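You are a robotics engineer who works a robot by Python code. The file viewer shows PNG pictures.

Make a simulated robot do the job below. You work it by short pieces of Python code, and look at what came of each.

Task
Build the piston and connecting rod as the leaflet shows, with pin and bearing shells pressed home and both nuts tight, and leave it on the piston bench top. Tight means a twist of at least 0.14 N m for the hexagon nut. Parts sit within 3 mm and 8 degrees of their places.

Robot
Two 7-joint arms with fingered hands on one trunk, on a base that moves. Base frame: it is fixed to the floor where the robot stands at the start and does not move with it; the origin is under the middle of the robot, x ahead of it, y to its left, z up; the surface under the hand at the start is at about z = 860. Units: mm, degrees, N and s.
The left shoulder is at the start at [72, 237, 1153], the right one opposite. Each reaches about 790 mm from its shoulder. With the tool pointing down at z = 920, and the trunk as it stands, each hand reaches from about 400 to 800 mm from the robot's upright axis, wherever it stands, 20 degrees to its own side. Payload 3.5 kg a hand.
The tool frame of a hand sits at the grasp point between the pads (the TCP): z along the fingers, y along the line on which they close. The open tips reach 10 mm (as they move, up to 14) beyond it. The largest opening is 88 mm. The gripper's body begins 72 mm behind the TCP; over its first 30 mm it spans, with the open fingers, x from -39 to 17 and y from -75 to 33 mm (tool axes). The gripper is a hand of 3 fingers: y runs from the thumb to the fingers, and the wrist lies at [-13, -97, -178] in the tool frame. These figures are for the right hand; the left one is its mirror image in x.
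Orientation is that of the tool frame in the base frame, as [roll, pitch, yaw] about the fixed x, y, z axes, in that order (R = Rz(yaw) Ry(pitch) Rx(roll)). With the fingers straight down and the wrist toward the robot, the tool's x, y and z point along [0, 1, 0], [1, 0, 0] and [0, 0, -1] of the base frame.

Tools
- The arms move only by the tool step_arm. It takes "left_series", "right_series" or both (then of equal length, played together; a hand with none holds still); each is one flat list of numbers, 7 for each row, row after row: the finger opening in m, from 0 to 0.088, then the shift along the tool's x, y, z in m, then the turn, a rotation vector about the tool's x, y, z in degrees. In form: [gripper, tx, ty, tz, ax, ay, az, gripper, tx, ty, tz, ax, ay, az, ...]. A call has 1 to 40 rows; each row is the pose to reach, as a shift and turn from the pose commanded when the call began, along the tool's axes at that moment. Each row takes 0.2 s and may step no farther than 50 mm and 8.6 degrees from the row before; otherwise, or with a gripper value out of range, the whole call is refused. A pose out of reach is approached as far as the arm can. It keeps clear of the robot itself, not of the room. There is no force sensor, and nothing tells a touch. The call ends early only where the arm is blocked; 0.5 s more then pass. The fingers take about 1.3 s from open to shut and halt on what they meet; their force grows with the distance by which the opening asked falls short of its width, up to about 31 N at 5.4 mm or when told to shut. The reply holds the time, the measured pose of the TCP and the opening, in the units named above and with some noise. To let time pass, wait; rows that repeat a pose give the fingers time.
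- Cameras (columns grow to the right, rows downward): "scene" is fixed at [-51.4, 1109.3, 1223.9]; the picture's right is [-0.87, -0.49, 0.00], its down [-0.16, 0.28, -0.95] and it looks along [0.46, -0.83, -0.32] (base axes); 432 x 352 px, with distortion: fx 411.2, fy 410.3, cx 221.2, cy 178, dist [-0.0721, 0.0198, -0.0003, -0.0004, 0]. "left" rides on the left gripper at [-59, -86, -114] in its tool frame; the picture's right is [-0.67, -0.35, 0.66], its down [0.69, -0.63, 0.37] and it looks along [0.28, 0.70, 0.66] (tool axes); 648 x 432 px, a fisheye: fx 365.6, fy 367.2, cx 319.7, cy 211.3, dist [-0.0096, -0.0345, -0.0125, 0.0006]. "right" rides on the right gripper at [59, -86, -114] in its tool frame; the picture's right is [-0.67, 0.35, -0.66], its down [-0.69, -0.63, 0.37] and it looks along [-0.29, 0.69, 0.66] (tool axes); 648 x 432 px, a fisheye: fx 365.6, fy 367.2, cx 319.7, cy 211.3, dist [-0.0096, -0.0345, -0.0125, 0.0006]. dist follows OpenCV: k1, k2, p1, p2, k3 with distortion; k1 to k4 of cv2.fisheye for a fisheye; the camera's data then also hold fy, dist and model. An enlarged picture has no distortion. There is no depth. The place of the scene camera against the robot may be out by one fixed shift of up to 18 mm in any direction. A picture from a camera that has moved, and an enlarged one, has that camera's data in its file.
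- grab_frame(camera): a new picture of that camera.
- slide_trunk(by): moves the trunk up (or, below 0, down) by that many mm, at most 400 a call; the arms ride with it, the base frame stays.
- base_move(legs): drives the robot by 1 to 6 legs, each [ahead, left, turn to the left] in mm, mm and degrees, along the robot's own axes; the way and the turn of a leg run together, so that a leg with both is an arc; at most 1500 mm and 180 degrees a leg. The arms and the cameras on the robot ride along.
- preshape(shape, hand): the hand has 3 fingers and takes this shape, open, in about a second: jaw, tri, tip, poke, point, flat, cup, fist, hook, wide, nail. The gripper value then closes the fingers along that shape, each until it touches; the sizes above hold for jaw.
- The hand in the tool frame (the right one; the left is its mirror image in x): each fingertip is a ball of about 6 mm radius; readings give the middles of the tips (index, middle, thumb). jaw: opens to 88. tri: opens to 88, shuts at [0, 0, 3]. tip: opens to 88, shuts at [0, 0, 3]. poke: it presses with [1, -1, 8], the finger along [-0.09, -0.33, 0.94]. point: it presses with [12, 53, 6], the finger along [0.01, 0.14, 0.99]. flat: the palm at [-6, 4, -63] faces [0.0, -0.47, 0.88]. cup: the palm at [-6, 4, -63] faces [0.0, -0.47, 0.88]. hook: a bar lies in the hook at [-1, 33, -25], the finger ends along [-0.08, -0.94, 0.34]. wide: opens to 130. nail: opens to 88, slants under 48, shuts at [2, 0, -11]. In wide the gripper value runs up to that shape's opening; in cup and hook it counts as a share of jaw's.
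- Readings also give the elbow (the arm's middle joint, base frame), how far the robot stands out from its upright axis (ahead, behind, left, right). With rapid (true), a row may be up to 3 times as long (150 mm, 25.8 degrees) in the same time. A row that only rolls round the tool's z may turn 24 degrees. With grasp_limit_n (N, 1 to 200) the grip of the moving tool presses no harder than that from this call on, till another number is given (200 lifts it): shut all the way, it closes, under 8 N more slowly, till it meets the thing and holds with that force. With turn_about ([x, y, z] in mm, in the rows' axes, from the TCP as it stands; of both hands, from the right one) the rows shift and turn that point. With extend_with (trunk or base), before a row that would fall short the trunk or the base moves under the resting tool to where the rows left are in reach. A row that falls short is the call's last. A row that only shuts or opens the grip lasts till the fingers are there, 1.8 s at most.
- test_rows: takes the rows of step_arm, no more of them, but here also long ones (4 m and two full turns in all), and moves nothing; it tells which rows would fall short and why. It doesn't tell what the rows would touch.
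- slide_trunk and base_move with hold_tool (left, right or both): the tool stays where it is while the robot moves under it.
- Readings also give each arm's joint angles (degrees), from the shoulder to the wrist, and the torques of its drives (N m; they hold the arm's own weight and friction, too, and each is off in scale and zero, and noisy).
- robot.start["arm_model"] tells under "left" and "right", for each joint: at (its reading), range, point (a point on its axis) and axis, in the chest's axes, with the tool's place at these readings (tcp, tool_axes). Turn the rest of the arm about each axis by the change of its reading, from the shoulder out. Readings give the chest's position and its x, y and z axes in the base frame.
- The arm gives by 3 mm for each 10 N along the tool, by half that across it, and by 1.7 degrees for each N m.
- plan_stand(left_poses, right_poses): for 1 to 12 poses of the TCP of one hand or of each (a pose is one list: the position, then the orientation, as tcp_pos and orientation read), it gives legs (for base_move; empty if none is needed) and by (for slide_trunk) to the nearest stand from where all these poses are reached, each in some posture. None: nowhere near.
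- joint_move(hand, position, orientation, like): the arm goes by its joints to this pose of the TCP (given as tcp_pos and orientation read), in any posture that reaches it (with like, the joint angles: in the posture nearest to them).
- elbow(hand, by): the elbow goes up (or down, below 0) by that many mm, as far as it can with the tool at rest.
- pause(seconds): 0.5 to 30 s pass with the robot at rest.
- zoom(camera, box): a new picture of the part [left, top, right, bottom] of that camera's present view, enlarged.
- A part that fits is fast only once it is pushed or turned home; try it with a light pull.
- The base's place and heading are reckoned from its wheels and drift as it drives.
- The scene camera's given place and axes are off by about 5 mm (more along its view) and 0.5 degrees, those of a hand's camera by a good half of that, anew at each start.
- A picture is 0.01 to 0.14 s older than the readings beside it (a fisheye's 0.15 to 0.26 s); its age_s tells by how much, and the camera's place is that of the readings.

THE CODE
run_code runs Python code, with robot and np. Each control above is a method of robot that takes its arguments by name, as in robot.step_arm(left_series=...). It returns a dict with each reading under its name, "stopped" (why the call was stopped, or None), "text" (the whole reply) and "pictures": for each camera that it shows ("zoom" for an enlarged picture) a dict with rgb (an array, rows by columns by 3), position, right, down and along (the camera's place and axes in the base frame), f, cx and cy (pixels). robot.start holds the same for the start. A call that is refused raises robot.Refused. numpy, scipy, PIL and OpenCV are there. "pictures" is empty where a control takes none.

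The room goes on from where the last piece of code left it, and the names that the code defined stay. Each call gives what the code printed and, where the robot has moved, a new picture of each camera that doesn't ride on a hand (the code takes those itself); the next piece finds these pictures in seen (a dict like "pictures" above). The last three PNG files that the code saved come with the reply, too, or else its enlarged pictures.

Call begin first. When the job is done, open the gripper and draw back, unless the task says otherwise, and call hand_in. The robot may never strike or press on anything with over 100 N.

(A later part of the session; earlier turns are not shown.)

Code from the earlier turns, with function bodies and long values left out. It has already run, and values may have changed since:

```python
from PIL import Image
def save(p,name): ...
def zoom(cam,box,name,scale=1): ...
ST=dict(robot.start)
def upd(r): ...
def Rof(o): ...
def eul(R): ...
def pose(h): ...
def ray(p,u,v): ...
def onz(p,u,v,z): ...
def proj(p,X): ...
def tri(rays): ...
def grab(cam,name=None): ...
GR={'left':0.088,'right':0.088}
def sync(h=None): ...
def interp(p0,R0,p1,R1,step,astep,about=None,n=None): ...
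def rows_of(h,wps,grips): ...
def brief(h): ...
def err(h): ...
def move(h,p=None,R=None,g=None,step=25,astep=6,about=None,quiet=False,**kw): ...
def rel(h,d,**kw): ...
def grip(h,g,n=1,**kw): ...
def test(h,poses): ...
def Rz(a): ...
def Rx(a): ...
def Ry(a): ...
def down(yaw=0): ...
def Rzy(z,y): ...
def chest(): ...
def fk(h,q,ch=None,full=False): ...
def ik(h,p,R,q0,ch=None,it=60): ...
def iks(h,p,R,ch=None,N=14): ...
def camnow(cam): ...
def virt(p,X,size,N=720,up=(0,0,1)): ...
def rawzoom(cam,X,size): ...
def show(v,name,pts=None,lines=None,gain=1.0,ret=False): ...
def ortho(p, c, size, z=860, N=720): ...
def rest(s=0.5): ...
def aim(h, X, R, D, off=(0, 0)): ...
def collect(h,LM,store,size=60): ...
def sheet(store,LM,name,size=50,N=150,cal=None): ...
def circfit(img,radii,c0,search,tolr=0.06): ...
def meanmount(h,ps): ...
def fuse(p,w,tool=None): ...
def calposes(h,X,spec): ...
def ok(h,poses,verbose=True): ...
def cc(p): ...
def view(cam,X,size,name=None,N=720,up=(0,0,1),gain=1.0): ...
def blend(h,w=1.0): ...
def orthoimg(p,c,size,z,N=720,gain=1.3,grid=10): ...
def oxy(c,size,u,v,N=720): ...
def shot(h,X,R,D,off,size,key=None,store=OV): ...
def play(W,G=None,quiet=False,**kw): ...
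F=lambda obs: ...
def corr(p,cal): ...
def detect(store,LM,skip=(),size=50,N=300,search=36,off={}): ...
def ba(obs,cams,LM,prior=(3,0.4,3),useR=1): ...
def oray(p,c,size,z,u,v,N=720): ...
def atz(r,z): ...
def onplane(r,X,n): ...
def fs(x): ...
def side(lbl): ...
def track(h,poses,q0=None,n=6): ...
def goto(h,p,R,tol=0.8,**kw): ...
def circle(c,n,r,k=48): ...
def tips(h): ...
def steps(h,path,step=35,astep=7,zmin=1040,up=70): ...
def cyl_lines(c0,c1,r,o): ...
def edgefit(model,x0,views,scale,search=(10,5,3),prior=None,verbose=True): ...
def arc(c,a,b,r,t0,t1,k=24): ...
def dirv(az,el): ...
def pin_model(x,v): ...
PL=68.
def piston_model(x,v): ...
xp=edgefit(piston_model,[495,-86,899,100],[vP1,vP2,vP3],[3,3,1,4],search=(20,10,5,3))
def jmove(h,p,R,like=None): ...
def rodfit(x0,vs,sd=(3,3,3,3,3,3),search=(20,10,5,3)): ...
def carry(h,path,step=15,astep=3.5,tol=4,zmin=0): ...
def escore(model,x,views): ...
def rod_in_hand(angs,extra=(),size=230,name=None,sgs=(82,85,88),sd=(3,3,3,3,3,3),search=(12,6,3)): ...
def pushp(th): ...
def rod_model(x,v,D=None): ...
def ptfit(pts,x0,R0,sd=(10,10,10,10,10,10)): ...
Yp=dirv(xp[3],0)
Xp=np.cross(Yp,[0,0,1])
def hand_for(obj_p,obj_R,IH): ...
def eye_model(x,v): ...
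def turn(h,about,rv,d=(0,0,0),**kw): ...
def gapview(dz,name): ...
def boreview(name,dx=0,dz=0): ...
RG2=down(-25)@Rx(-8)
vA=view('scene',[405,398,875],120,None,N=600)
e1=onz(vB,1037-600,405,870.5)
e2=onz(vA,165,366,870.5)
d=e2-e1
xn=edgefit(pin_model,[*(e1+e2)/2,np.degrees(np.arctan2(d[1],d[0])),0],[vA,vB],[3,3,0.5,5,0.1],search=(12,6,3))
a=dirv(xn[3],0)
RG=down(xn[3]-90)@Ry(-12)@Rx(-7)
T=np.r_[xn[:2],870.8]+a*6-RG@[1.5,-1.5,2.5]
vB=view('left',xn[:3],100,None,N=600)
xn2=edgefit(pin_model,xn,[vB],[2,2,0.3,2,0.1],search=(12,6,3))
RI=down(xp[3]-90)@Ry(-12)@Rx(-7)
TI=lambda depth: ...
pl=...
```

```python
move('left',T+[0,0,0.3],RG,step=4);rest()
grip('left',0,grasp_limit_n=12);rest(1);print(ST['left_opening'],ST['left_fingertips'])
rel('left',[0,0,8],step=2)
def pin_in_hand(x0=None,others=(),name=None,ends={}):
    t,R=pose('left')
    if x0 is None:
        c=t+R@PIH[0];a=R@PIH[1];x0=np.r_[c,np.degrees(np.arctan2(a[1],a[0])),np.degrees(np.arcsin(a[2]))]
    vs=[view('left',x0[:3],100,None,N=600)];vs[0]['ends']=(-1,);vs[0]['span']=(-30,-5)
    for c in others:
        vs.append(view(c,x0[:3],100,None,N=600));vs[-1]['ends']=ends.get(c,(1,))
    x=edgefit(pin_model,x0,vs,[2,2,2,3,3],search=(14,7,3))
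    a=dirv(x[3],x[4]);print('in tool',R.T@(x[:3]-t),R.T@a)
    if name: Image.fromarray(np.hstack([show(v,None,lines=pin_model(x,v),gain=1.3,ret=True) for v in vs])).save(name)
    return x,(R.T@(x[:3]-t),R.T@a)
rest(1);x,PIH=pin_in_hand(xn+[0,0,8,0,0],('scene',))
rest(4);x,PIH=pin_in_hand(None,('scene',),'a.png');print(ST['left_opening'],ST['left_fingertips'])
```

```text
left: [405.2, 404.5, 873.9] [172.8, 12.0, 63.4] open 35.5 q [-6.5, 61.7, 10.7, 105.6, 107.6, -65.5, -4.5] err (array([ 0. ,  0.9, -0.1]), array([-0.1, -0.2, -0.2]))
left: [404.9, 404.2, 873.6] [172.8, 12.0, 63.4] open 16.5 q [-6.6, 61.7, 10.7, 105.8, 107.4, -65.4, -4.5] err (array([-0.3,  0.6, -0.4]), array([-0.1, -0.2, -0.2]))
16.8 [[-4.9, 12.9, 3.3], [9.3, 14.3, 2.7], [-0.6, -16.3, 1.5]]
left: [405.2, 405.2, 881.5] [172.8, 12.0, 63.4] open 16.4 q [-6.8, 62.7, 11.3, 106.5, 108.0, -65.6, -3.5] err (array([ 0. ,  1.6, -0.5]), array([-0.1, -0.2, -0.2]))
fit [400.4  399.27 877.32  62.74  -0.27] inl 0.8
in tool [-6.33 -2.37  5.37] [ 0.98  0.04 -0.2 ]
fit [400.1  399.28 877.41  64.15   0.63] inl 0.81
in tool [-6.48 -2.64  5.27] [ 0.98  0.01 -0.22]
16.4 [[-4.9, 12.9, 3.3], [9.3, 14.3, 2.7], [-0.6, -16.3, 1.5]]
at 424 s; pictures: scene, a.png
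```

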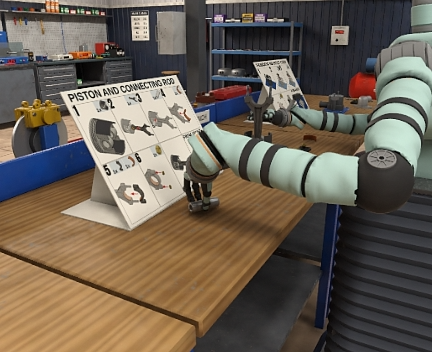

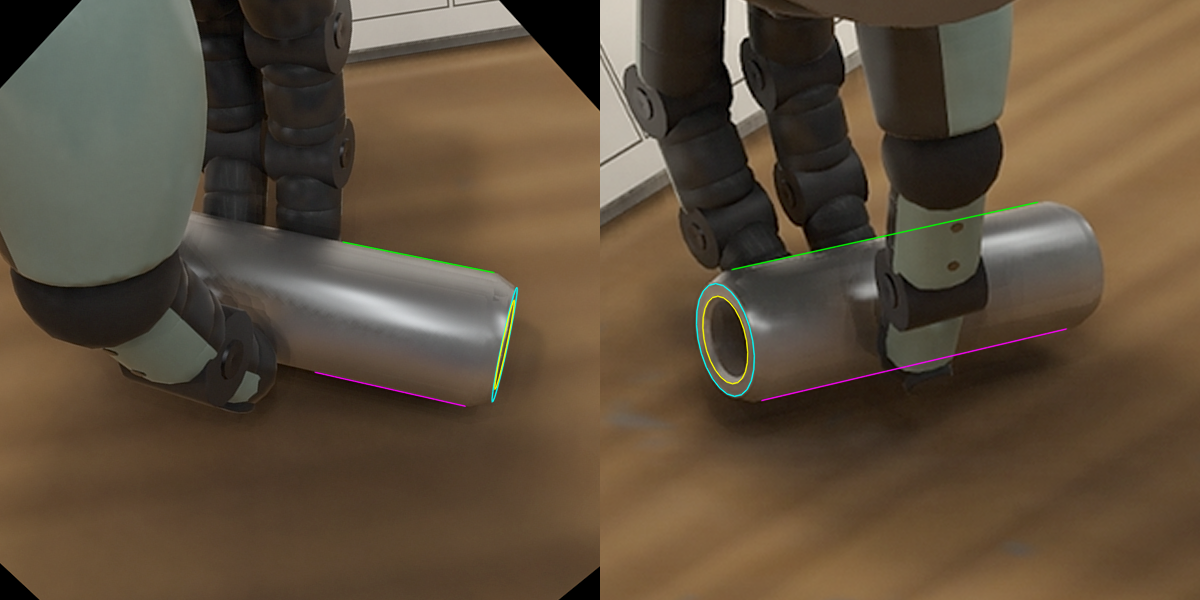

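```python
if carry('left',pl[:3],step=20,astep=4,tol=2.5):
    r=upd(robot.elbow(hand='left',by=1130-ST['left_elbow'][2]));print(ST['left_elbow'],ST['left_opening'])
    if ok('left',pl[3:]): carry('left',pl[3:5],step=20,astep=4,tol=2.5,zmin=1020)
rest()
x,PIH=pin_in_hand(None,('scene',),'a.png');print(ST['left_opening'],ST['left_fingertips'])
```

```text
left: [403.9, 405.1, 898.3] [172.8, 11.9, 63.4] open 16.4 q [-7.3, 64.8, 12.7, 107.9, 109.6, -66.1, -1.5] (array([-1.3,  1.5, -0.4]), array([ 0. , -0.2, -0.2])) [29.8, 515.4, 1045.2]
left: [415.2, 301.3, 904.4] [172.9, 11.8, 69.5] open 16.4 q [0.7, 62.4, 0.6, 124.5, 82.9, -64.6, 32.1] (array([ 0.2,  1.3, -0.6]), array([ 0.2, -0.2, -0.5])) [58.8, 505.9, 1026.3]
left: [426.2, 189.6, 914.3] [172.8, 11.9, 79.5] open 16.4 q [17.6, 49.5, -18.3, 134.6, 60.0, -87.5, 71.5] (array([ 1.2, -0.4, -0.7]), array([ 0.1, -0.2, -0.5])) [131.7, 458.6, 973.2]
[187.0, 509.0, 1124.2] 16.7
left: [448.6, 90.1, 919.0] [173.1, 11.8, 89.9] open 15.4 q [55.1, 50.9, -59.7, 130.5, 54.7, -99.5, 120.2] (array([-1.4,  0.1, -1. ]), array([ 0.2,  0.1, -0.1])) [273.2, 417.1, 1056.0]
left: [478.3, 11.0, 907.2] [173.1, 12.2, 100.8] open 15.4 q [60.2, 30.0, -62.4, 114.5, 56.1, -117.1, 136.0] (array([-0.6,  0.7, -1.1]), array([-0.2,  0.1, -0.5])) [315.2, 317.6, 1025.4]
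fit [479.36   3.05 901.91  97.13   1.04] inl 0.92
in tool [-6.33 -1.36  6.46] [ 0.97  0.09 -0.22]
14.7 [[-6.0, 12.8, 3.9], [9.1, 13.8, 3.5], [0.8, -14.9, 3.2]]
at 434 s; pictures: scene, a.png
```

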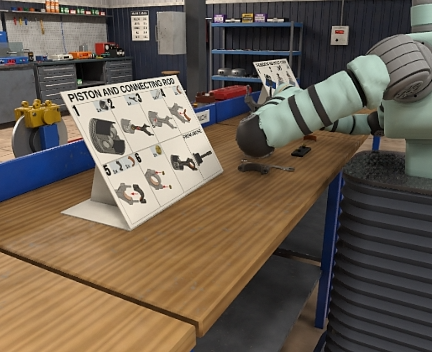

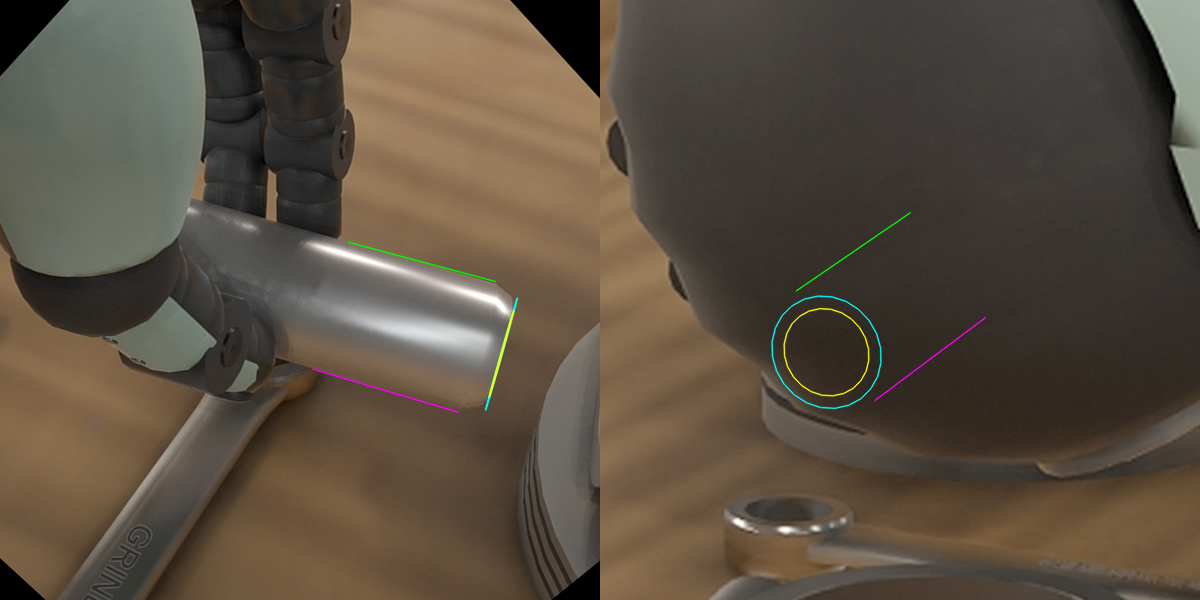

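```python
r=upd(robot.elbow(hand='left',by=90));rest();print(brief('left'),ST['left_elbow'],ST['left_fingertips'])
def pinbore(x0,name,size=120):
    c=(x0[:3]+xp[:3]+Yp*37)/2
    vl=view('left',c-Yp*15,size,None,N=700);vs=view('scene',c,size*0.8,None,N=700)
    vl['ends']=(-1,);vl['span']=(-30,-5);vs['ends']=(1,)
    x=edgefit(pin_model,x0,[vl,vs],[2,2,2,3,3],search=(20,10,5,3))
    vl['faces']=(37,);vs['faces']=(37,)
    Image.fromarray(np.hstack([show(v,None,lines=[(L,1) for L in pin_model(x,v)]+[(L,0) for L in piston_model(xp,v)],gain=1.3,ret=True) for v in(vl,vs)])).save(name)
    tip=x[:3]-dirv(x[3],x[4])*34-xp[:3];print('tip rel piston X,Y,Z',tip@Xp,tip@Yp,tip[2],'az',x[3]-xp[3],'el',x[4])
    return x,vl,vs
x,vl,vs=pinbore(x,'a.png')
```

```text
left: [477.1, 10.8, 907.1] [173.1, 12.1, 100.8] open 16.7 q [77.1, 35.7, -80.1, 114.8, 61.8, -106.8, 148.3] [345.7, 318.2, 1112.3] [[-6.0, 12.8, 3.9], [9.1, 13.8, 3.5], [-0.8, -14.4, 1.4]]
fit [477.41   2.5  902.95  95.44   2.32] inl 0.85
tip rel piston X,Y,Z -5.20857132588976 54.935529637889985 1.1830290262453218 az -5.805750330771872 el 2.3228843529042345
at 436 s; pictures: scene, a.png
```

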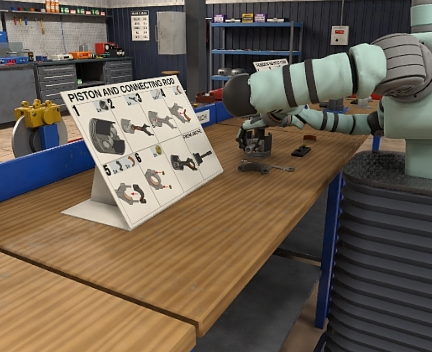

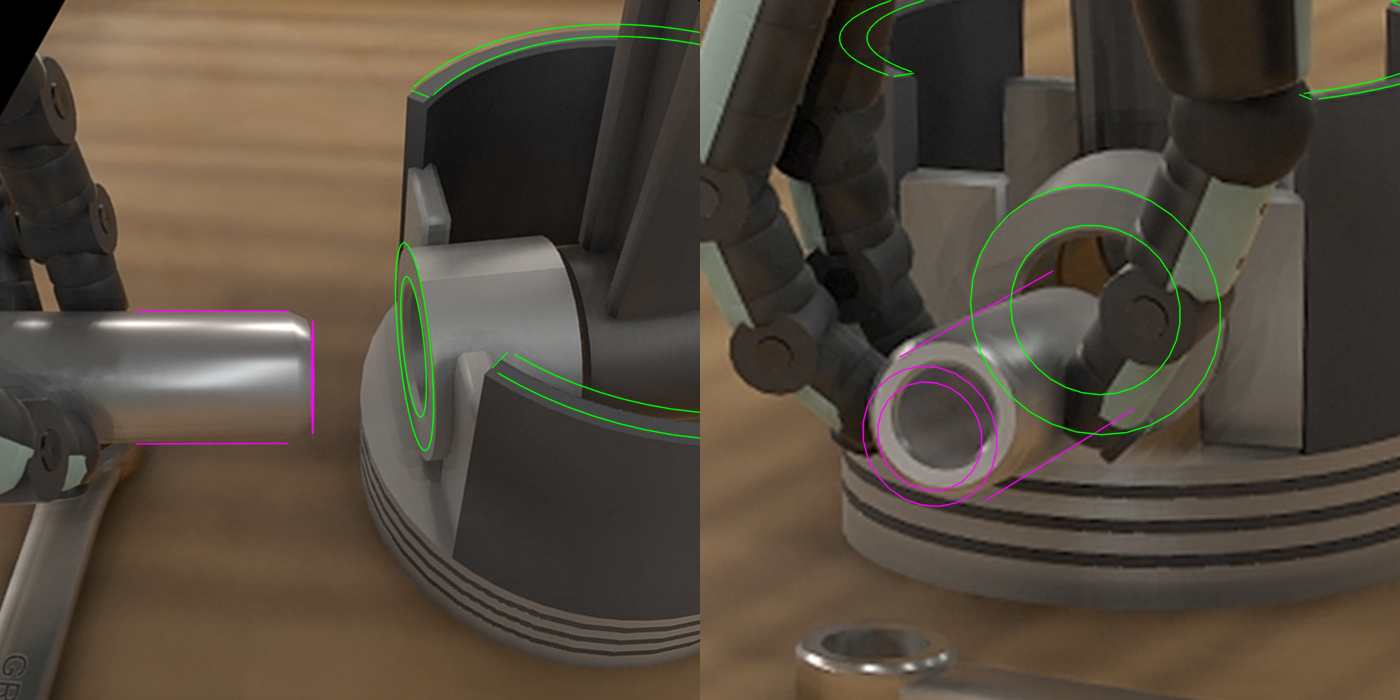

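```python
def register(v,model,x,search=(12,6,3)):
    # shift the camera (across its view) so that the model fits
    def m(d,v): return [L+d[0]*v['right']+d[1]*v['down'] for L in model(x,v)]
    d=edgefit(m,[0,0],[v],[2,2],search,verbose=False);v['position']=v['position']-d[0]*v['right']-d[1]*v['down'];print('reg',v['cam'],d);return d
def pinbore(x0,name,size=120,views=None,rear=None):
    c=(x0[:3]+xp[:3]+Yp*37)/2
    if views: vl,vs=views
    else:
        vl=view('left',c-Yp*15,size,None,N=700);vs=view('scene',c,size*0.8,None,N=700)
    vl['ends']=(-1,) if (x0[:3]-xp[:3])@Yp>73 else ();vl['span']=(max(-30,38-(x0[:3]-xp[:3])@Yp+4),-3);vs['ends']=(1,);vs['span']=(10,30)
    vl['faces']=(37,);vs['faces']=(37,);vs['arc']=(30,170)
    for v in(vl,vs): register(v,piston_model,xp)
    best=[]
    for dx in(-3,0,3):
        for dz in(-3,0,3):
            for da in(-4,0,4):
                y=x0+np.r_[Xp*dx+[0,0,dz],da,0];best.append((escore(pin_model,y,[vl,vs]),len(best),y))
    res=[]
    for _,_,y in sorted(best,reverse=True)[:5]:
        y=edgefit(pin_model,y,[vl,vs],[2,2,2,3,3],search=(14,7,3),verbose=False);res.append((escore(pin_model,y,[vl,vs]),len(res),y))
    x=max(res)[2]
    Image.fromarray(np.hstack([show(v,None,lines=[(L,1) for L in pin_model(x,v)]+[(L,0) for L in piston_model(xp,v)],gain=1.3,ret=True) for v in(vl,vs)])).save(name)
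    tip=x[:3]-dirv(x[3],x[4])*34-xp[:3];print('tip rel piston X,Y,Z',np.round([tip@Xp,tip@Yp,tip[2]],2),'az',round(x[3]-xp[3],1),'el',round(x[4],1))
    return x,vl,vs
x,vl,vs=pinbore(x+[-1.5,0,1.5,2,2],'a.png',views=(vl,vs))
```

```text
reg left [0.28 1.06]
reg scene [-0.06  0.4 ]
tip rel piston X,Y,Z [-0.12 55.85 -2.62] az 0.3 el 8.6
at 436 s; pictures: a.png
```

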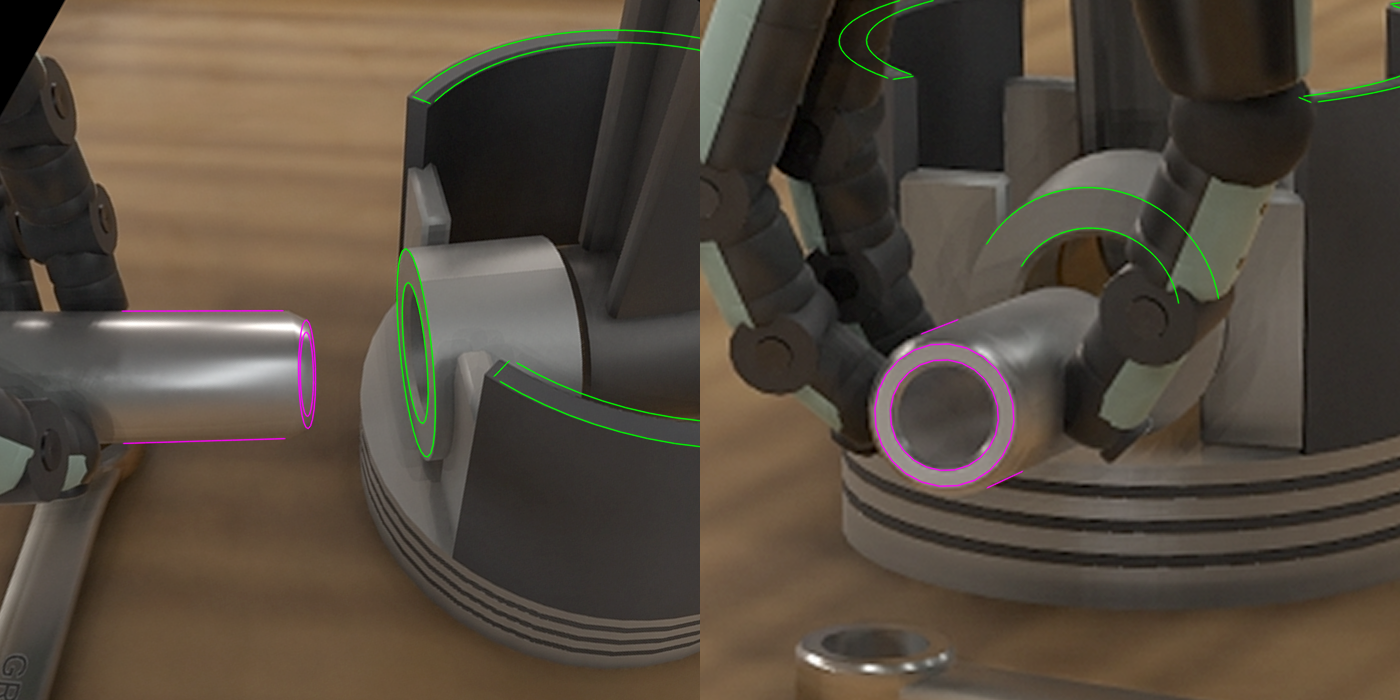

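```python
def pin_model(x,v):
    c=x[:3];a=dirv(x[3],x[4]);o=v['position'];lo,hi=v.get('span',(-30,30));L=cyl_lines(c+a*lo,c+a*hi,11,o)
    for s in v.get('ends',()):
        e=c+a*s*PL/2;L+=[circle(e,a,9.4,24),circle(e,a,7.3,24)]
    if v.get('front'):
        X=np.cross(a,[0,0,1]);X/=np.linalg.norm(X);Z=np.cross(X,a)
        L+=[arc(c-a*30.5,X,Z,11,55,125,16),cyl_lines(c-a*30,c+a*10,11,o)[0]]
    return L
vs['front']=True
for y in(x,x+[0,0,0,-3,-3]):
    y=edgefit(pin_model,y,[vl,vs],[2,2,2,3,3],search=(14,7,3));print(escore(pin_model,y,[vl,vs]))
    tip=y[:3]-dirv(y[3],y[4])*34-xp[:3];print('tip rel piston X,Y,Z',np.round([tip@Xp,tip@Yp,tip[2]],2),'az',round(y[3]-xp[3],1),'el',round(y[4],1))
Image.fromarray(np.hstack([show(v,None,lines=[(L,1) for L in pin_model(y,v)],gain=1.3,ret=True)[200:550] for v in(vl,vs)])).save('a.png')
```

```text
fit [478.67   3.52 902.87 101.54   8.54] inl 0.98
2.8117718009674926
tip rel piston X,Y,Z [-0.17 55.87 -2.58] az 0.3 el 8.5
fit [479.56   3.6  902.35  99.31   7.53] inl 0.9
2.5515578929078147
tip rel piston X,Y,Z [-0.59 55.71 -2.5 ] az -1.9 el 7.5
at 436 s; pictures: a.png
```

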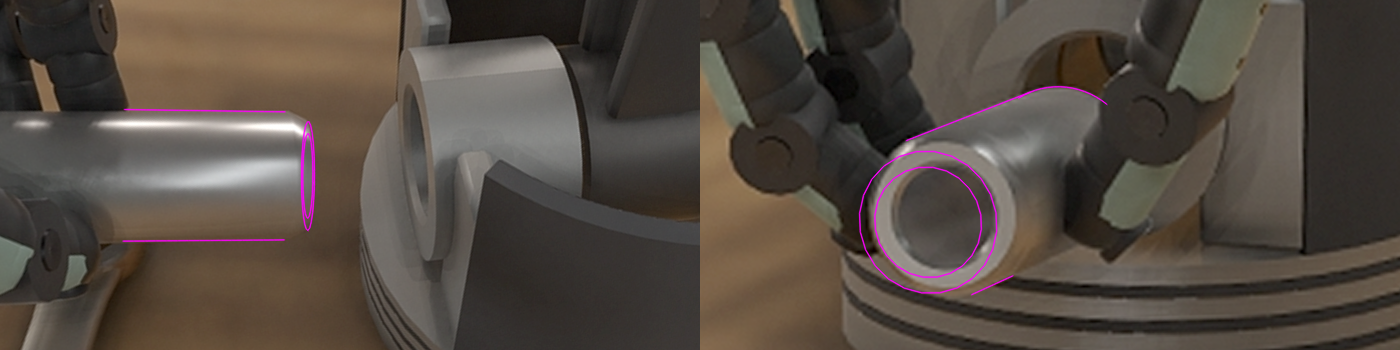

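```python
def pinbore(x0,name,size=110):
    c=(x0[:3]+xp[:3]+Yp*37)/2
    vl=view('left',c-Yp*15,size,None,N=700);vs=view('scene',c,size*0.8,None,N=700);yy=(x0[:3]-xp[:3])@Yp
    vl['ends']=(-1,) if yy>73 else ();vl['span']=(max(-30,38-yy+4),-3);vs['ends']=(1,);vs['span']=(10,30);vs['front']=yy>68
    vl['faces']=(37,);vs['faces']=(37,);vs['arc']=(30,170);vl['arc']=(60,200)
    for v in(vl,vs): register(v,piston_model,xp)
    best=[]
    for dx in(-2,0,2):
        for dz in(-2,0,2):
            for da in(-3,0,3):
                y=x0+np.r_[Xp*dx+[0,0,dz],0,da];best.append((escore(pin_model,y,[vl,vs]),len(best),y))
    res=[]
    for _,_,y in sorted(best,reverse=True)[:5]:
        y=edgefit(pin_model,y,[vl,vs],[2,2,2,3,3],search=(14,7,3),verbose=False);res.append((escore(pin_model,y,[vl,vs]),len(res),y))
    x=max(res)[2]
    Image.fromarray(np.hstack([show(v,None,lines=[(L,1) for L in pin_model(x,v)]+[(L,0) for L in piston_model(xp,v)],gain=1.3,ret=True)[80:600] for v in(vl,vs)])).save(name)
    tip=x[:3]-dirv(x[3],x[4])*34-xp[:3];print('tip rel piston X,Y,Z',np.round([tip@Xp,tip@Yp,tip[2]],2),'az',round(x[3]-xp[3],1),'el',round(x[4],1))
    return x,vl,vs
tip=xp[:3]+Xp*-0.17+Yp*55.9+[0,0,-2.6]
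turn('left',tip,-Xp*8.5,-Yp*14.5+[0,0,3.0]+Xp*0.2,step=6,astep=3);rest()
x,vl,vs=pinbore(np.r_[xp[:3]+Yp*(41.4+34),xp[3],0],'a.png');print(ST['left_fingertips'])
```

```text
left: [482.3, -2.2, 903.6] [173.1, 20.4, 100.9] open 16.7 q [74.1, 36.7, -79.5, 115.3, 53.0, -99.0, 149.5] err (array([ 0.6,  0.6, -1.7]), array([ 0.1,  0.1, -0.4]))
reg left [1.05 0.96]
reg scene [0.01 0.42]
tip rel piston X,Y,Z [ 1.31 39.86 -0.6 ] az 0.4 el 0.3
[[-6.0, 12.8, 3.9], [9.1, 13.8, 3.5], [-0.8, -14.4, 1.4]]
at 437 s; pictures: scene, a.png
```

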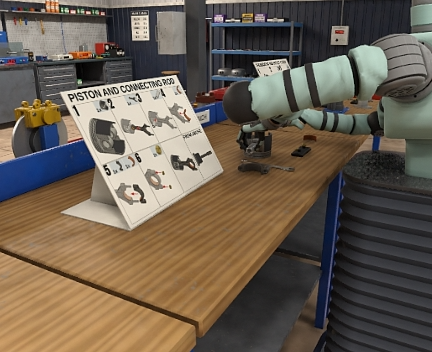

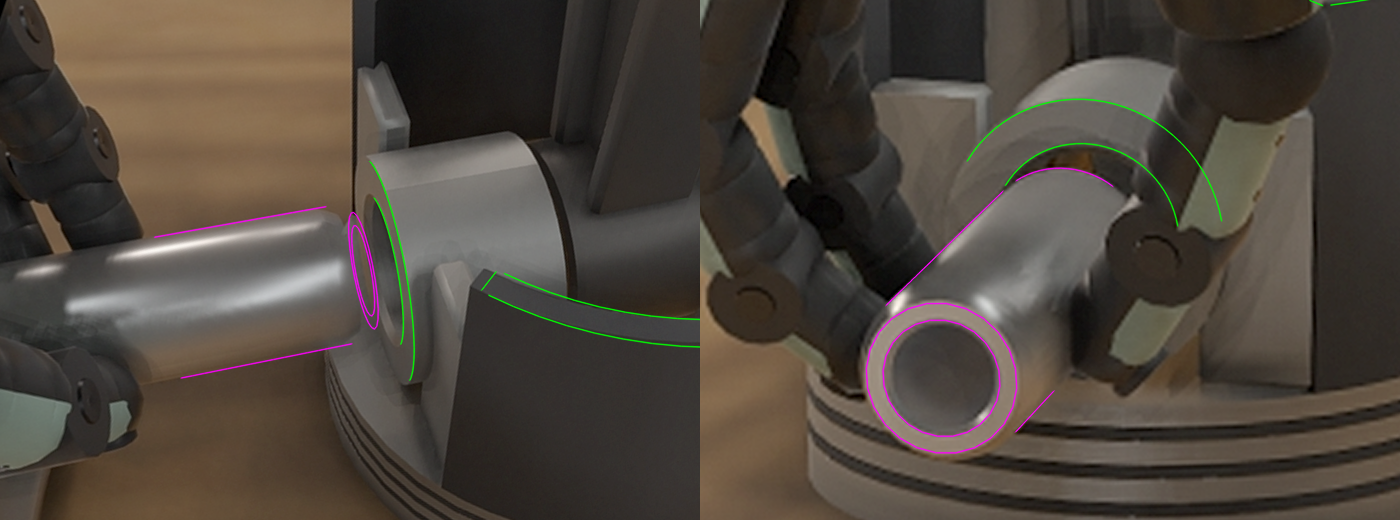

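```python
rel('left',-Xp*0.5+[0,0,0.5]-Yp*2,step=2,quiet=True)
rel('left',-Yp*18,step=2);rest();print(ST['left_fingertips'],ST['left_joint torques'])
x,vl,vs=pinbore(np.r_[xp[:3]+Yp*(22+34),xp[3],0],'a.png')
```

```text
left: [484.4, -21.4, 904.1] [173.0, 20.3, 100.9] open 16.6 q [75.3, 33.1, -79.8, 112.1, 53.8, -99.7, 150.2] err (array([-0.7,  1.1, -1.7]), array([ 0.2,  0. , -0.3]))
[[-4.1, 13.0, 4.0], [9.1, 13.8, 3.5], [-0.8, -14.4, 1.4]] [11.23, 2.36, 5.89, 2.9, -0.74, -0.15, -0.03]
reg left [1.69 0.16]
reg scene [-0.84  0.27]
tip rel piston X,Y,Z [ 10.13  22.   -13.94] az 10.3 el 11.5
at 440 s; pictures: scene, a.png
```

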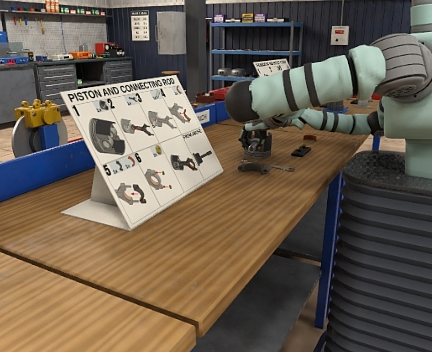

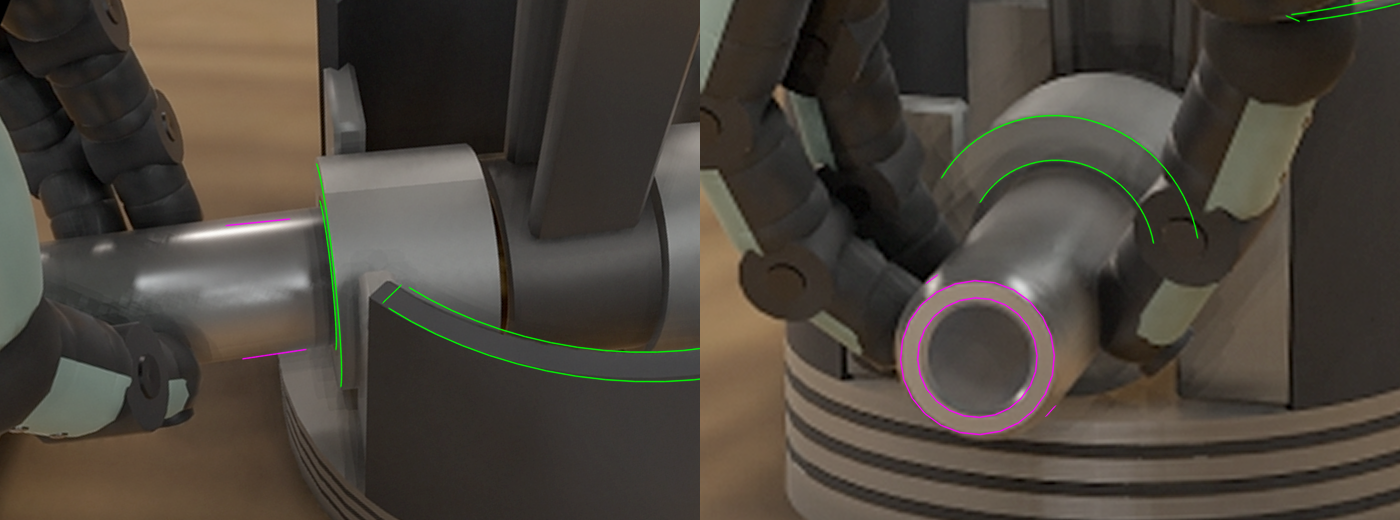

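```python
def two(name,X=None,size=130,cams=('left','scene'),N=650,gain=1.4,lines=None,pts=None):
    X=xp[:3]+Yp*30+[0,0,5] if X is None else X
    vs=[view(c,X,size,None,N=N) for c in cams]
    Image.fromarray(np.hstack([show(v,None,gain=gain,ret=True,lines=lines(v) if lines else None,pts=pts) for v in vs])).save(name);return vs
rel('left',-Yp*14,step=2);rest();print(ST['left_fingertips'],ST['left_joint torques'],err('left'),err('right'))
def pl_(v):
    v['faces']=(37,);return [(L,0) for L in piston_model(xp,v)]
vl,vs=two('a.png',lines=pl_)
```

```text
left: [486.5, -35.6, 905.3] [173.0, 20.3, 100.9] open 16.6 q [75.9, 30.6, -79.4, 109.5, 54.2, -99.9, 149.9] err (array([-1.3,  0.7, -0.5]), array([ 0.2,  0. , -0.3]))
[[-4.1, 13.0, 4.0], [9.1, 13.8, 3.5], [-0.8, -14.4, 1.4]] [11.92, 2.87, 5.91, 2.22, -0.9, -0.33, -0.02] (array([-1.3,  0.8, -0.6]), array([ 0.1,  0. , -0.4])) (array([ 0.4,  0.9, -0.3]), array([0. , 0.1, 0. ]))
at 443 s; pictures: scene, a.png
```

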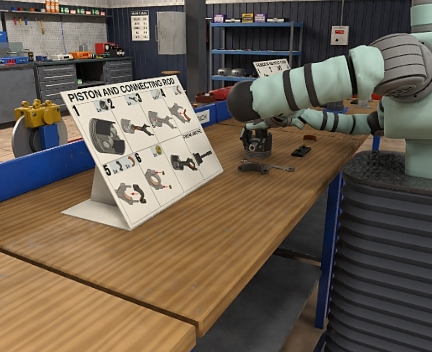

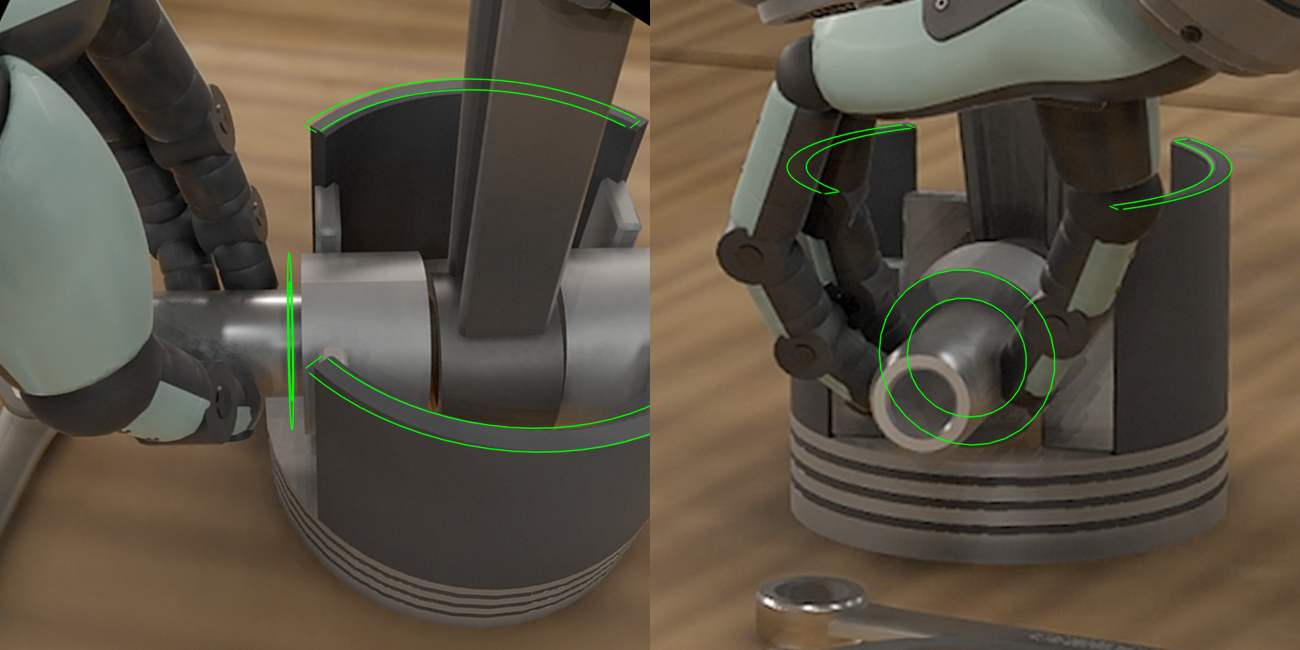

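```python
grip('left',22,quiet=True);grip('left',28,quiet=True);rest()
rel('left',Yp*12+[0,0,-1],step=4);rest()
grip('left',0,grasp_limit_n=10);rest();print(ST['left_fingertips'])
vl,vs=two('a.png',lines=pl_)
rel('left',-Yp*7,step=1.5);rest();print(ST['left_fingertips'],ST['left_joint torques'],err('left'),err('right'))
vl,vs=two('b.png',lines=pl_)
```

```text
left: [484.5, -23.4, 903.4] [172.9, 20.4, 100.8] open 27.0 q [75.0, 32.6, -79.4, 111.6, 53.6, -99.7, 149.8] err (array([-1. ,  1.1, -1.4]), array([ 0.1, -0.1, -0.4]))
left: [484.6, -23.7, 903.2] [173.0, 20.3, 100.9] open 15.8 q [75.0, 32.6, -79.4, 111.6, 53.6, -99.7, 149.8] err (array([-0.9,  0.8, -1.6]), array([ 0.2,  0. , -0.3]))
[[-4.8, 13.2, 3.2], [9.7, 13.6, 2.8], [-0.1, -15.6, 1.9]]
left: [486.7, -30.5, 904.7] [172.9, 20.3, 100.9] open 15.9 q [75.3, 31.4, -79.3, 110.4, 53.8, -99.9, 149.7] err (array([-0.1,  0.8, -0.1]), array([ 0.2, -0.1, -0.3]))
[[-4.8, 13.2, 3.2], [9.7, 13.6, 2.8], [0.7, -16.0, 2.2]] [10.85, 2.63, 5.12, 2.49, -0.51, -0.1, -0.09] (array([-0.2,  0.8, -0.1]), array([ 0.1, -0.1, -0.4])) (array([ 0.3,  1.1, -0.2]), array([0. , 0.1, 0. ]))
at 450 s; pictures: scene, a.png, b.png
```

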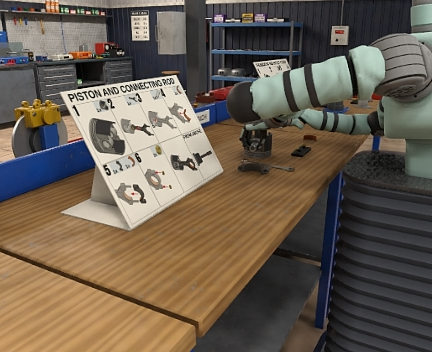

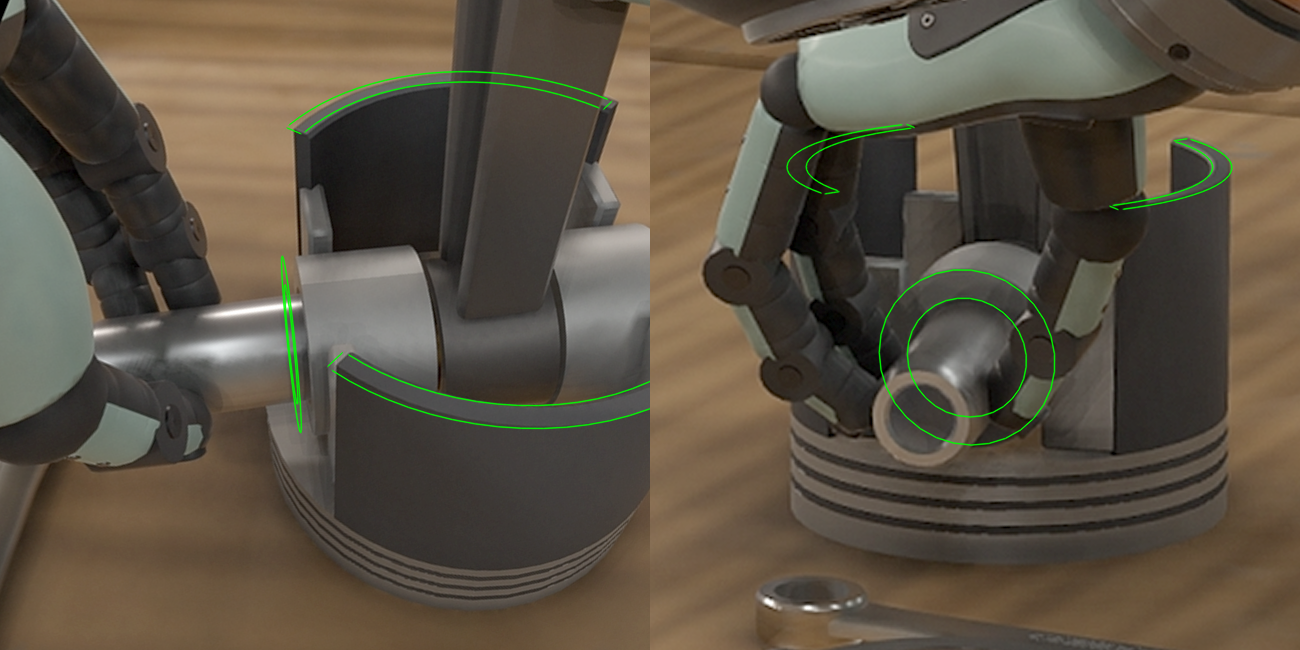

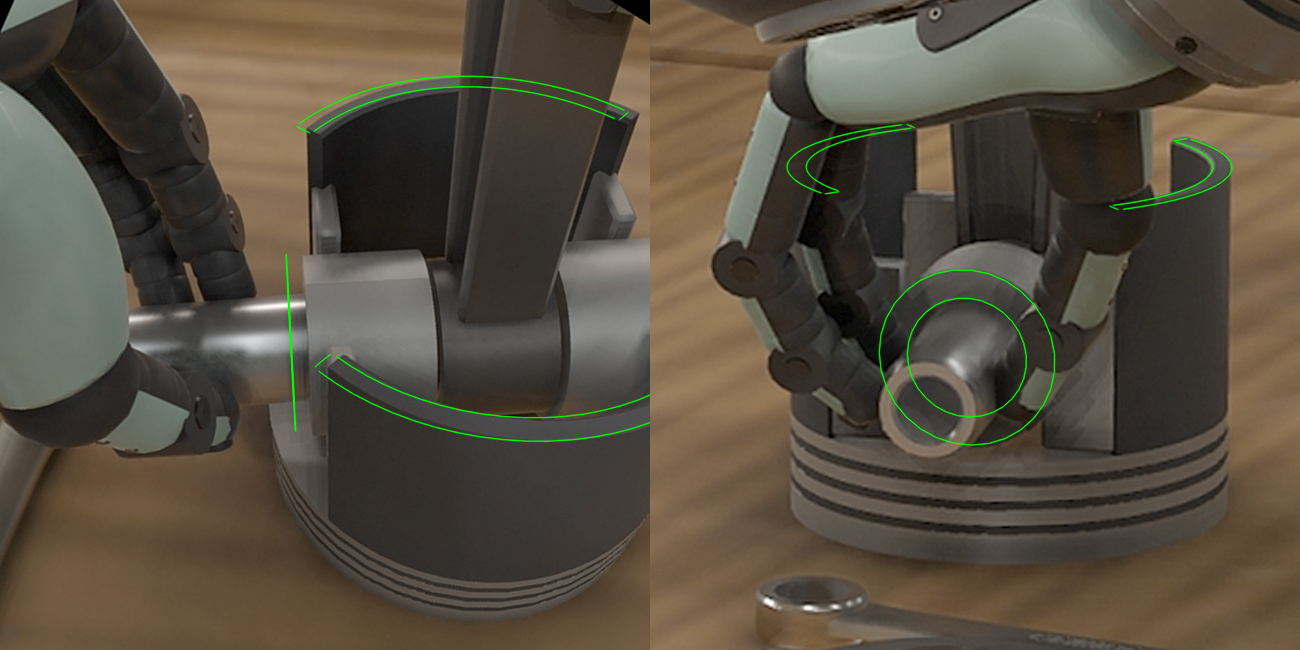

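```python
rel('left',-Yp*9+[0,0,1.2],step=1.5);rest();print(ST['left_fingertips'],ST['left_joint torques'],err('left'),err('right'))
grip('left',24,quiet=True);grip('left',40,quiet=True);rest()
rel('left',Yp*50+[0,0,12],step=10);rest()
vl,vs=two('a.png',lines=pl_)
RK=down(xp[3]-90)@Ry(-58)@Rx(0)
print(ok('left',[(xp[:3]+Yp*95+[0,0,20],RK),(xp[:3]+Yp*38,RK)]));track('left',[(xp[:3]+Yp*95+[0,0,20],RK),(xp[:3]+Yp*38,RK)])
```

```text
left: [487.5, -38.7, 904.6] [172.9, 20.2, 100.9] open 15.9 q [75.7, 29.7, -79.0, 108.8, 54.2, -100.2, 149.5] err (array([-1.1,  1.5, -1.4]), array([ 0.3, -0. , -0.3]))
[[-4.8, 13.2, 3.2], [9.7, 13.6, 2.8], [0.7, -16.0, 2.2]] [11.49, 2.73, 5.43, 2.49, -0.79, -0.32, -0.05] (array([-1.1,  1.5, -1.4]), array([ 0.3, -0. , -0.3])) (array([ 0.3,  0.9, -0.4]), array([0. , 0.1, 0. ]))
left: [478.8, 9.4, 915.8] [173.0, 20.4, 100.9] open 37.0 q [74.3, 39.3, -78.3, 118.2, 54.7, -99.9, 149.3] err (array([-0.1,  0.5, -2.2]), array([ 0.1,  0. , -0.3]))
True
   left [478.   9. 920.] [ 23.  24. -31. 117.  34. -60. 100.] 0.001 elbow [164. 338. 905.] wrist [ 352.  145. 1004.]
   left [489. -47. 900.] [ 24.  12. -33. 108.  27. -59.  96.] 0.0 elbow [167. 276. 890.] wrist [363.  89. 984.]
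at 457 s; pictures: scene, a.png
```

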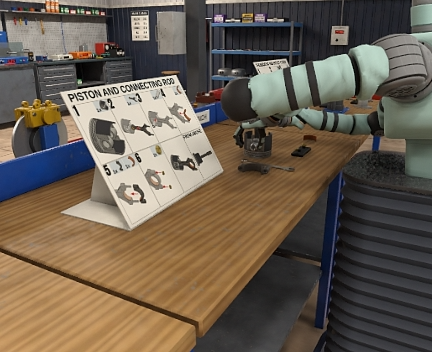

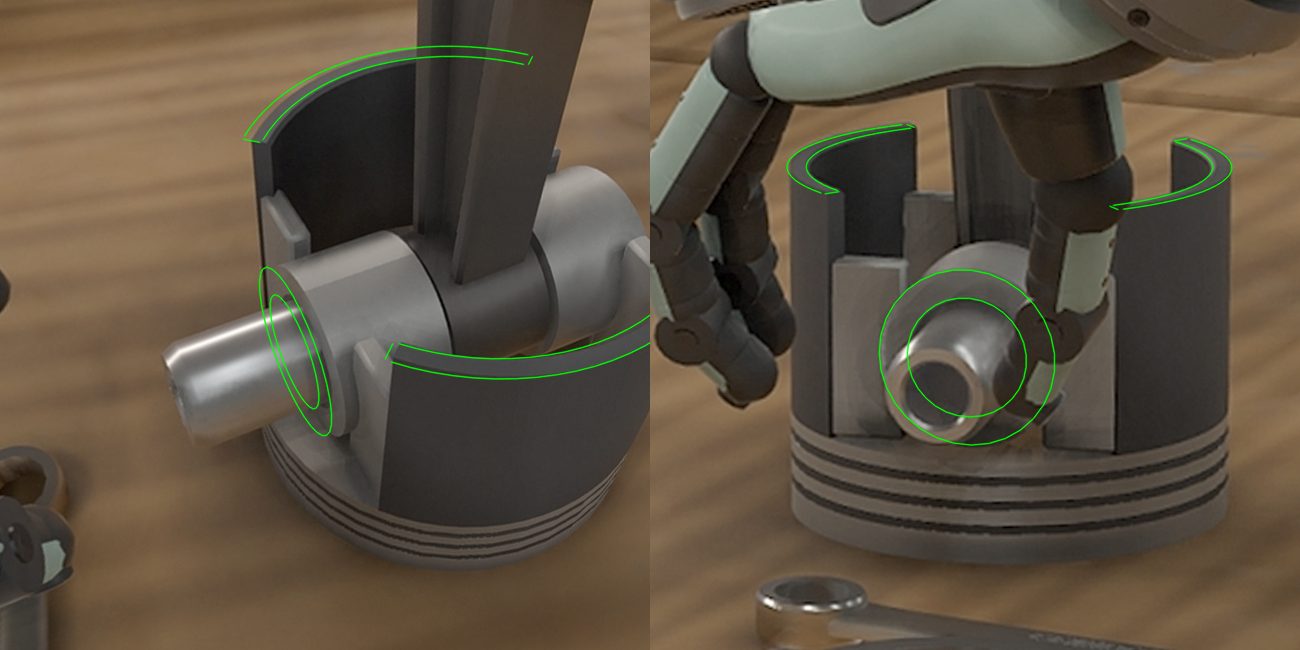

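```python
rel('left',Yp*25+[0,0,15],step=15,quiet=True)
r=upd(robot.preshape(shape='poke',hand='left'));print(r['left_fingertips'],r['left_opening']);GR['left']=0.0
RK=down(xp[3]-90)@Ry(-50)@Rx(-10)
PK=np.array([-1.7,0.5,3.0])
tp=lambda Y,dz=0,dx=0: xp[:3]+Yp*Y+Xp*dx+[0,0,dz]-RK@PK
w=[(tp(110,20),RK),(tp(80),RK),(tp(38),RK)]
print(ok('left',w))
steps('left',w[:1],step=15,astep=6,zmin=1030,up=60);print(ST['left_fingertips'],ST['left_opening'])
goto('left',tp(78),RK,step=10);rest()
vl,vs=two('a.png',X=xp[:3]+Yp*55,lines=pl_,pts=tips('left'));print(ST['left_fingertips'])
```

```text
[[-1.8, 5.2, 3.9], [7.4, -3.3, -36.9], [-8.3, 0.2, -33.2]] 0.0
True
left: [471.8, 29.1, 920.2] [169.6, 49.7, 100.6] open 0.0 q [50.1, 47.9, -67.2, 125.3, 17.2, -73.5, 153.3] (array([-1.6,  2.4, -0.7]), array([ 0.3, -0.2, -0.3])) [264.6, 414.4, 1029.7]
  elbow [296.3, 407.6, 1089.3]
[[-1.5, 1.6, 3.4], [7.4, -3.0, -39.3], [-5.1, -3.3, -33.9]] 0.0
left: [480.8, -4.3, 900.5] [170.2, 50.4, 101.6] open 0.0 q [58.6, 43.1, -77.9, 118.8, 14.6, -75.1, 164.3] err (array([ 1.2,  0.4, -0.4]), array([-0.4,  0. ,  0.2])) elbow [292.7, 380.3, 1042.8]
[[-1.5, 1.6, 3.4], [7.4, -3.0, -39.3], [-5.1, -3.3, -33.9]]
at 465 s; pictures: scene, a.png
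```

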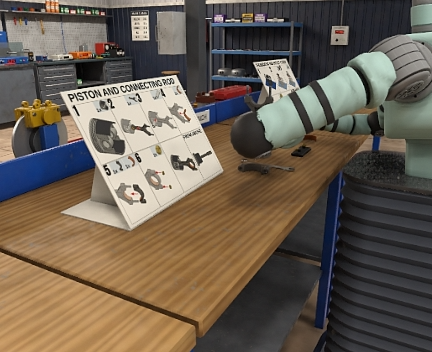

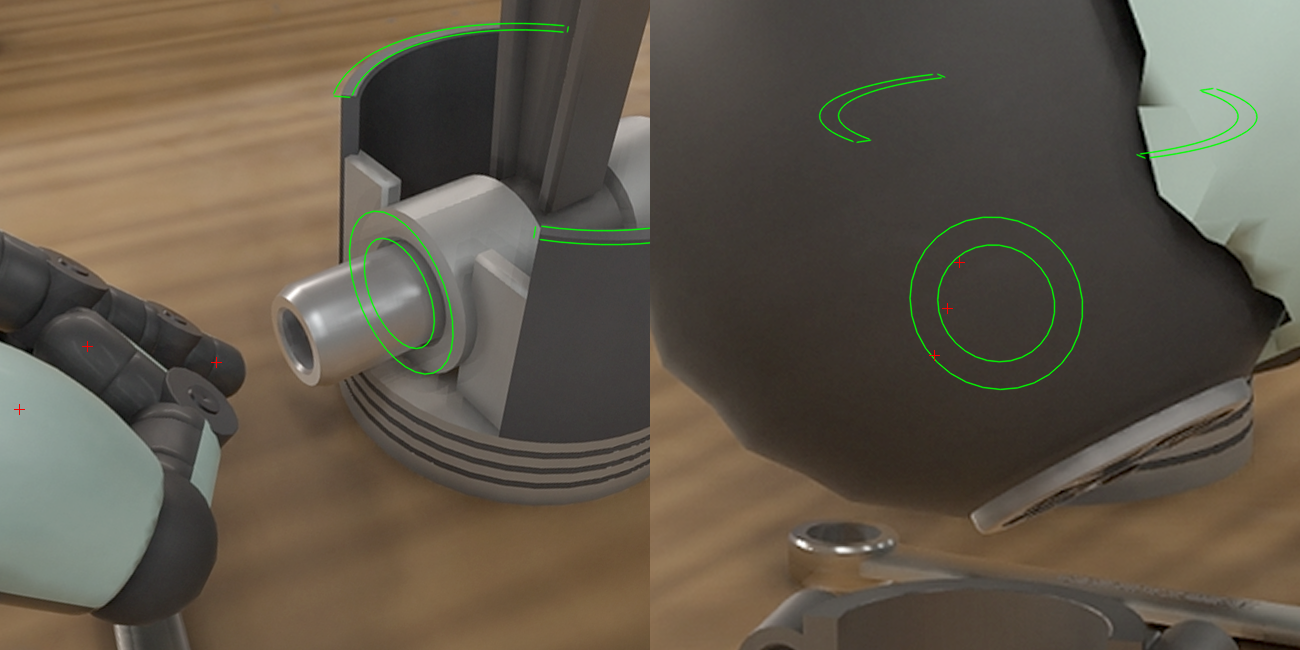

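```python
def force(h,tq0):
    q=ST[h+'_joint angles'];P,RR,pts,axs=fk(h,q,None,True);J=np.cross(axs,P-pts)/1000
    d=np.array(ST[h+'_joint torques'])-tq0;w=np.array([1,1,1,1,3,3,3.])
    return np.linalg.lstsq(J*w[:,None],d*w,rcond=None)[0]
def pinviews(name):
    vl=view('left',xp[:3]+Yp*38,100,None,N=600);vr=view('right',xp[:3]-Yp*25,110,None,N=600)
    vl['faces']=(35.5,);vr['faces']=(-35.5,)
    Image.fromarray(np.hstack([show(v,None,gain=1.5,ret=True,lines=[(L,0) for L in piston_model(xp,v)]) for v in(vl,vr)])).save(name)
    print('errL',err('left')[0],'errR',err('right')[0],ST['left_fingertips'][0],ST['left_joint torques']);return vl,vr
move('left',tp(70),RK,step=2,quiet=True);rest();tq0=np.array(ST['left_joint torques']);pinviews('a.png')
move('left',tp(56),RK,step=1.5,quiet=True);rest();print(force('left',tq0));pinviews('b.png');
```

```text
errL [-0.7  0.8  0.2] errR [ 0.3  1.4 -0.1] [-1.5, 1.6, 3.4] [9.53, 3.05, 4.71, 3.59, -0.7, -0.22, -0.1]
[ 1.5  -6.86  1.54]
errL [ 0.   2.4 -0.3] errR [ 0.1 -0.4  0.8] [-2.5, -0.4, 2.1] [11.06, -0.22, 5.25, 5.06, -0.95, 0.71, 0.02]
at 470 s; pictures: scene, a.png, b.png
```

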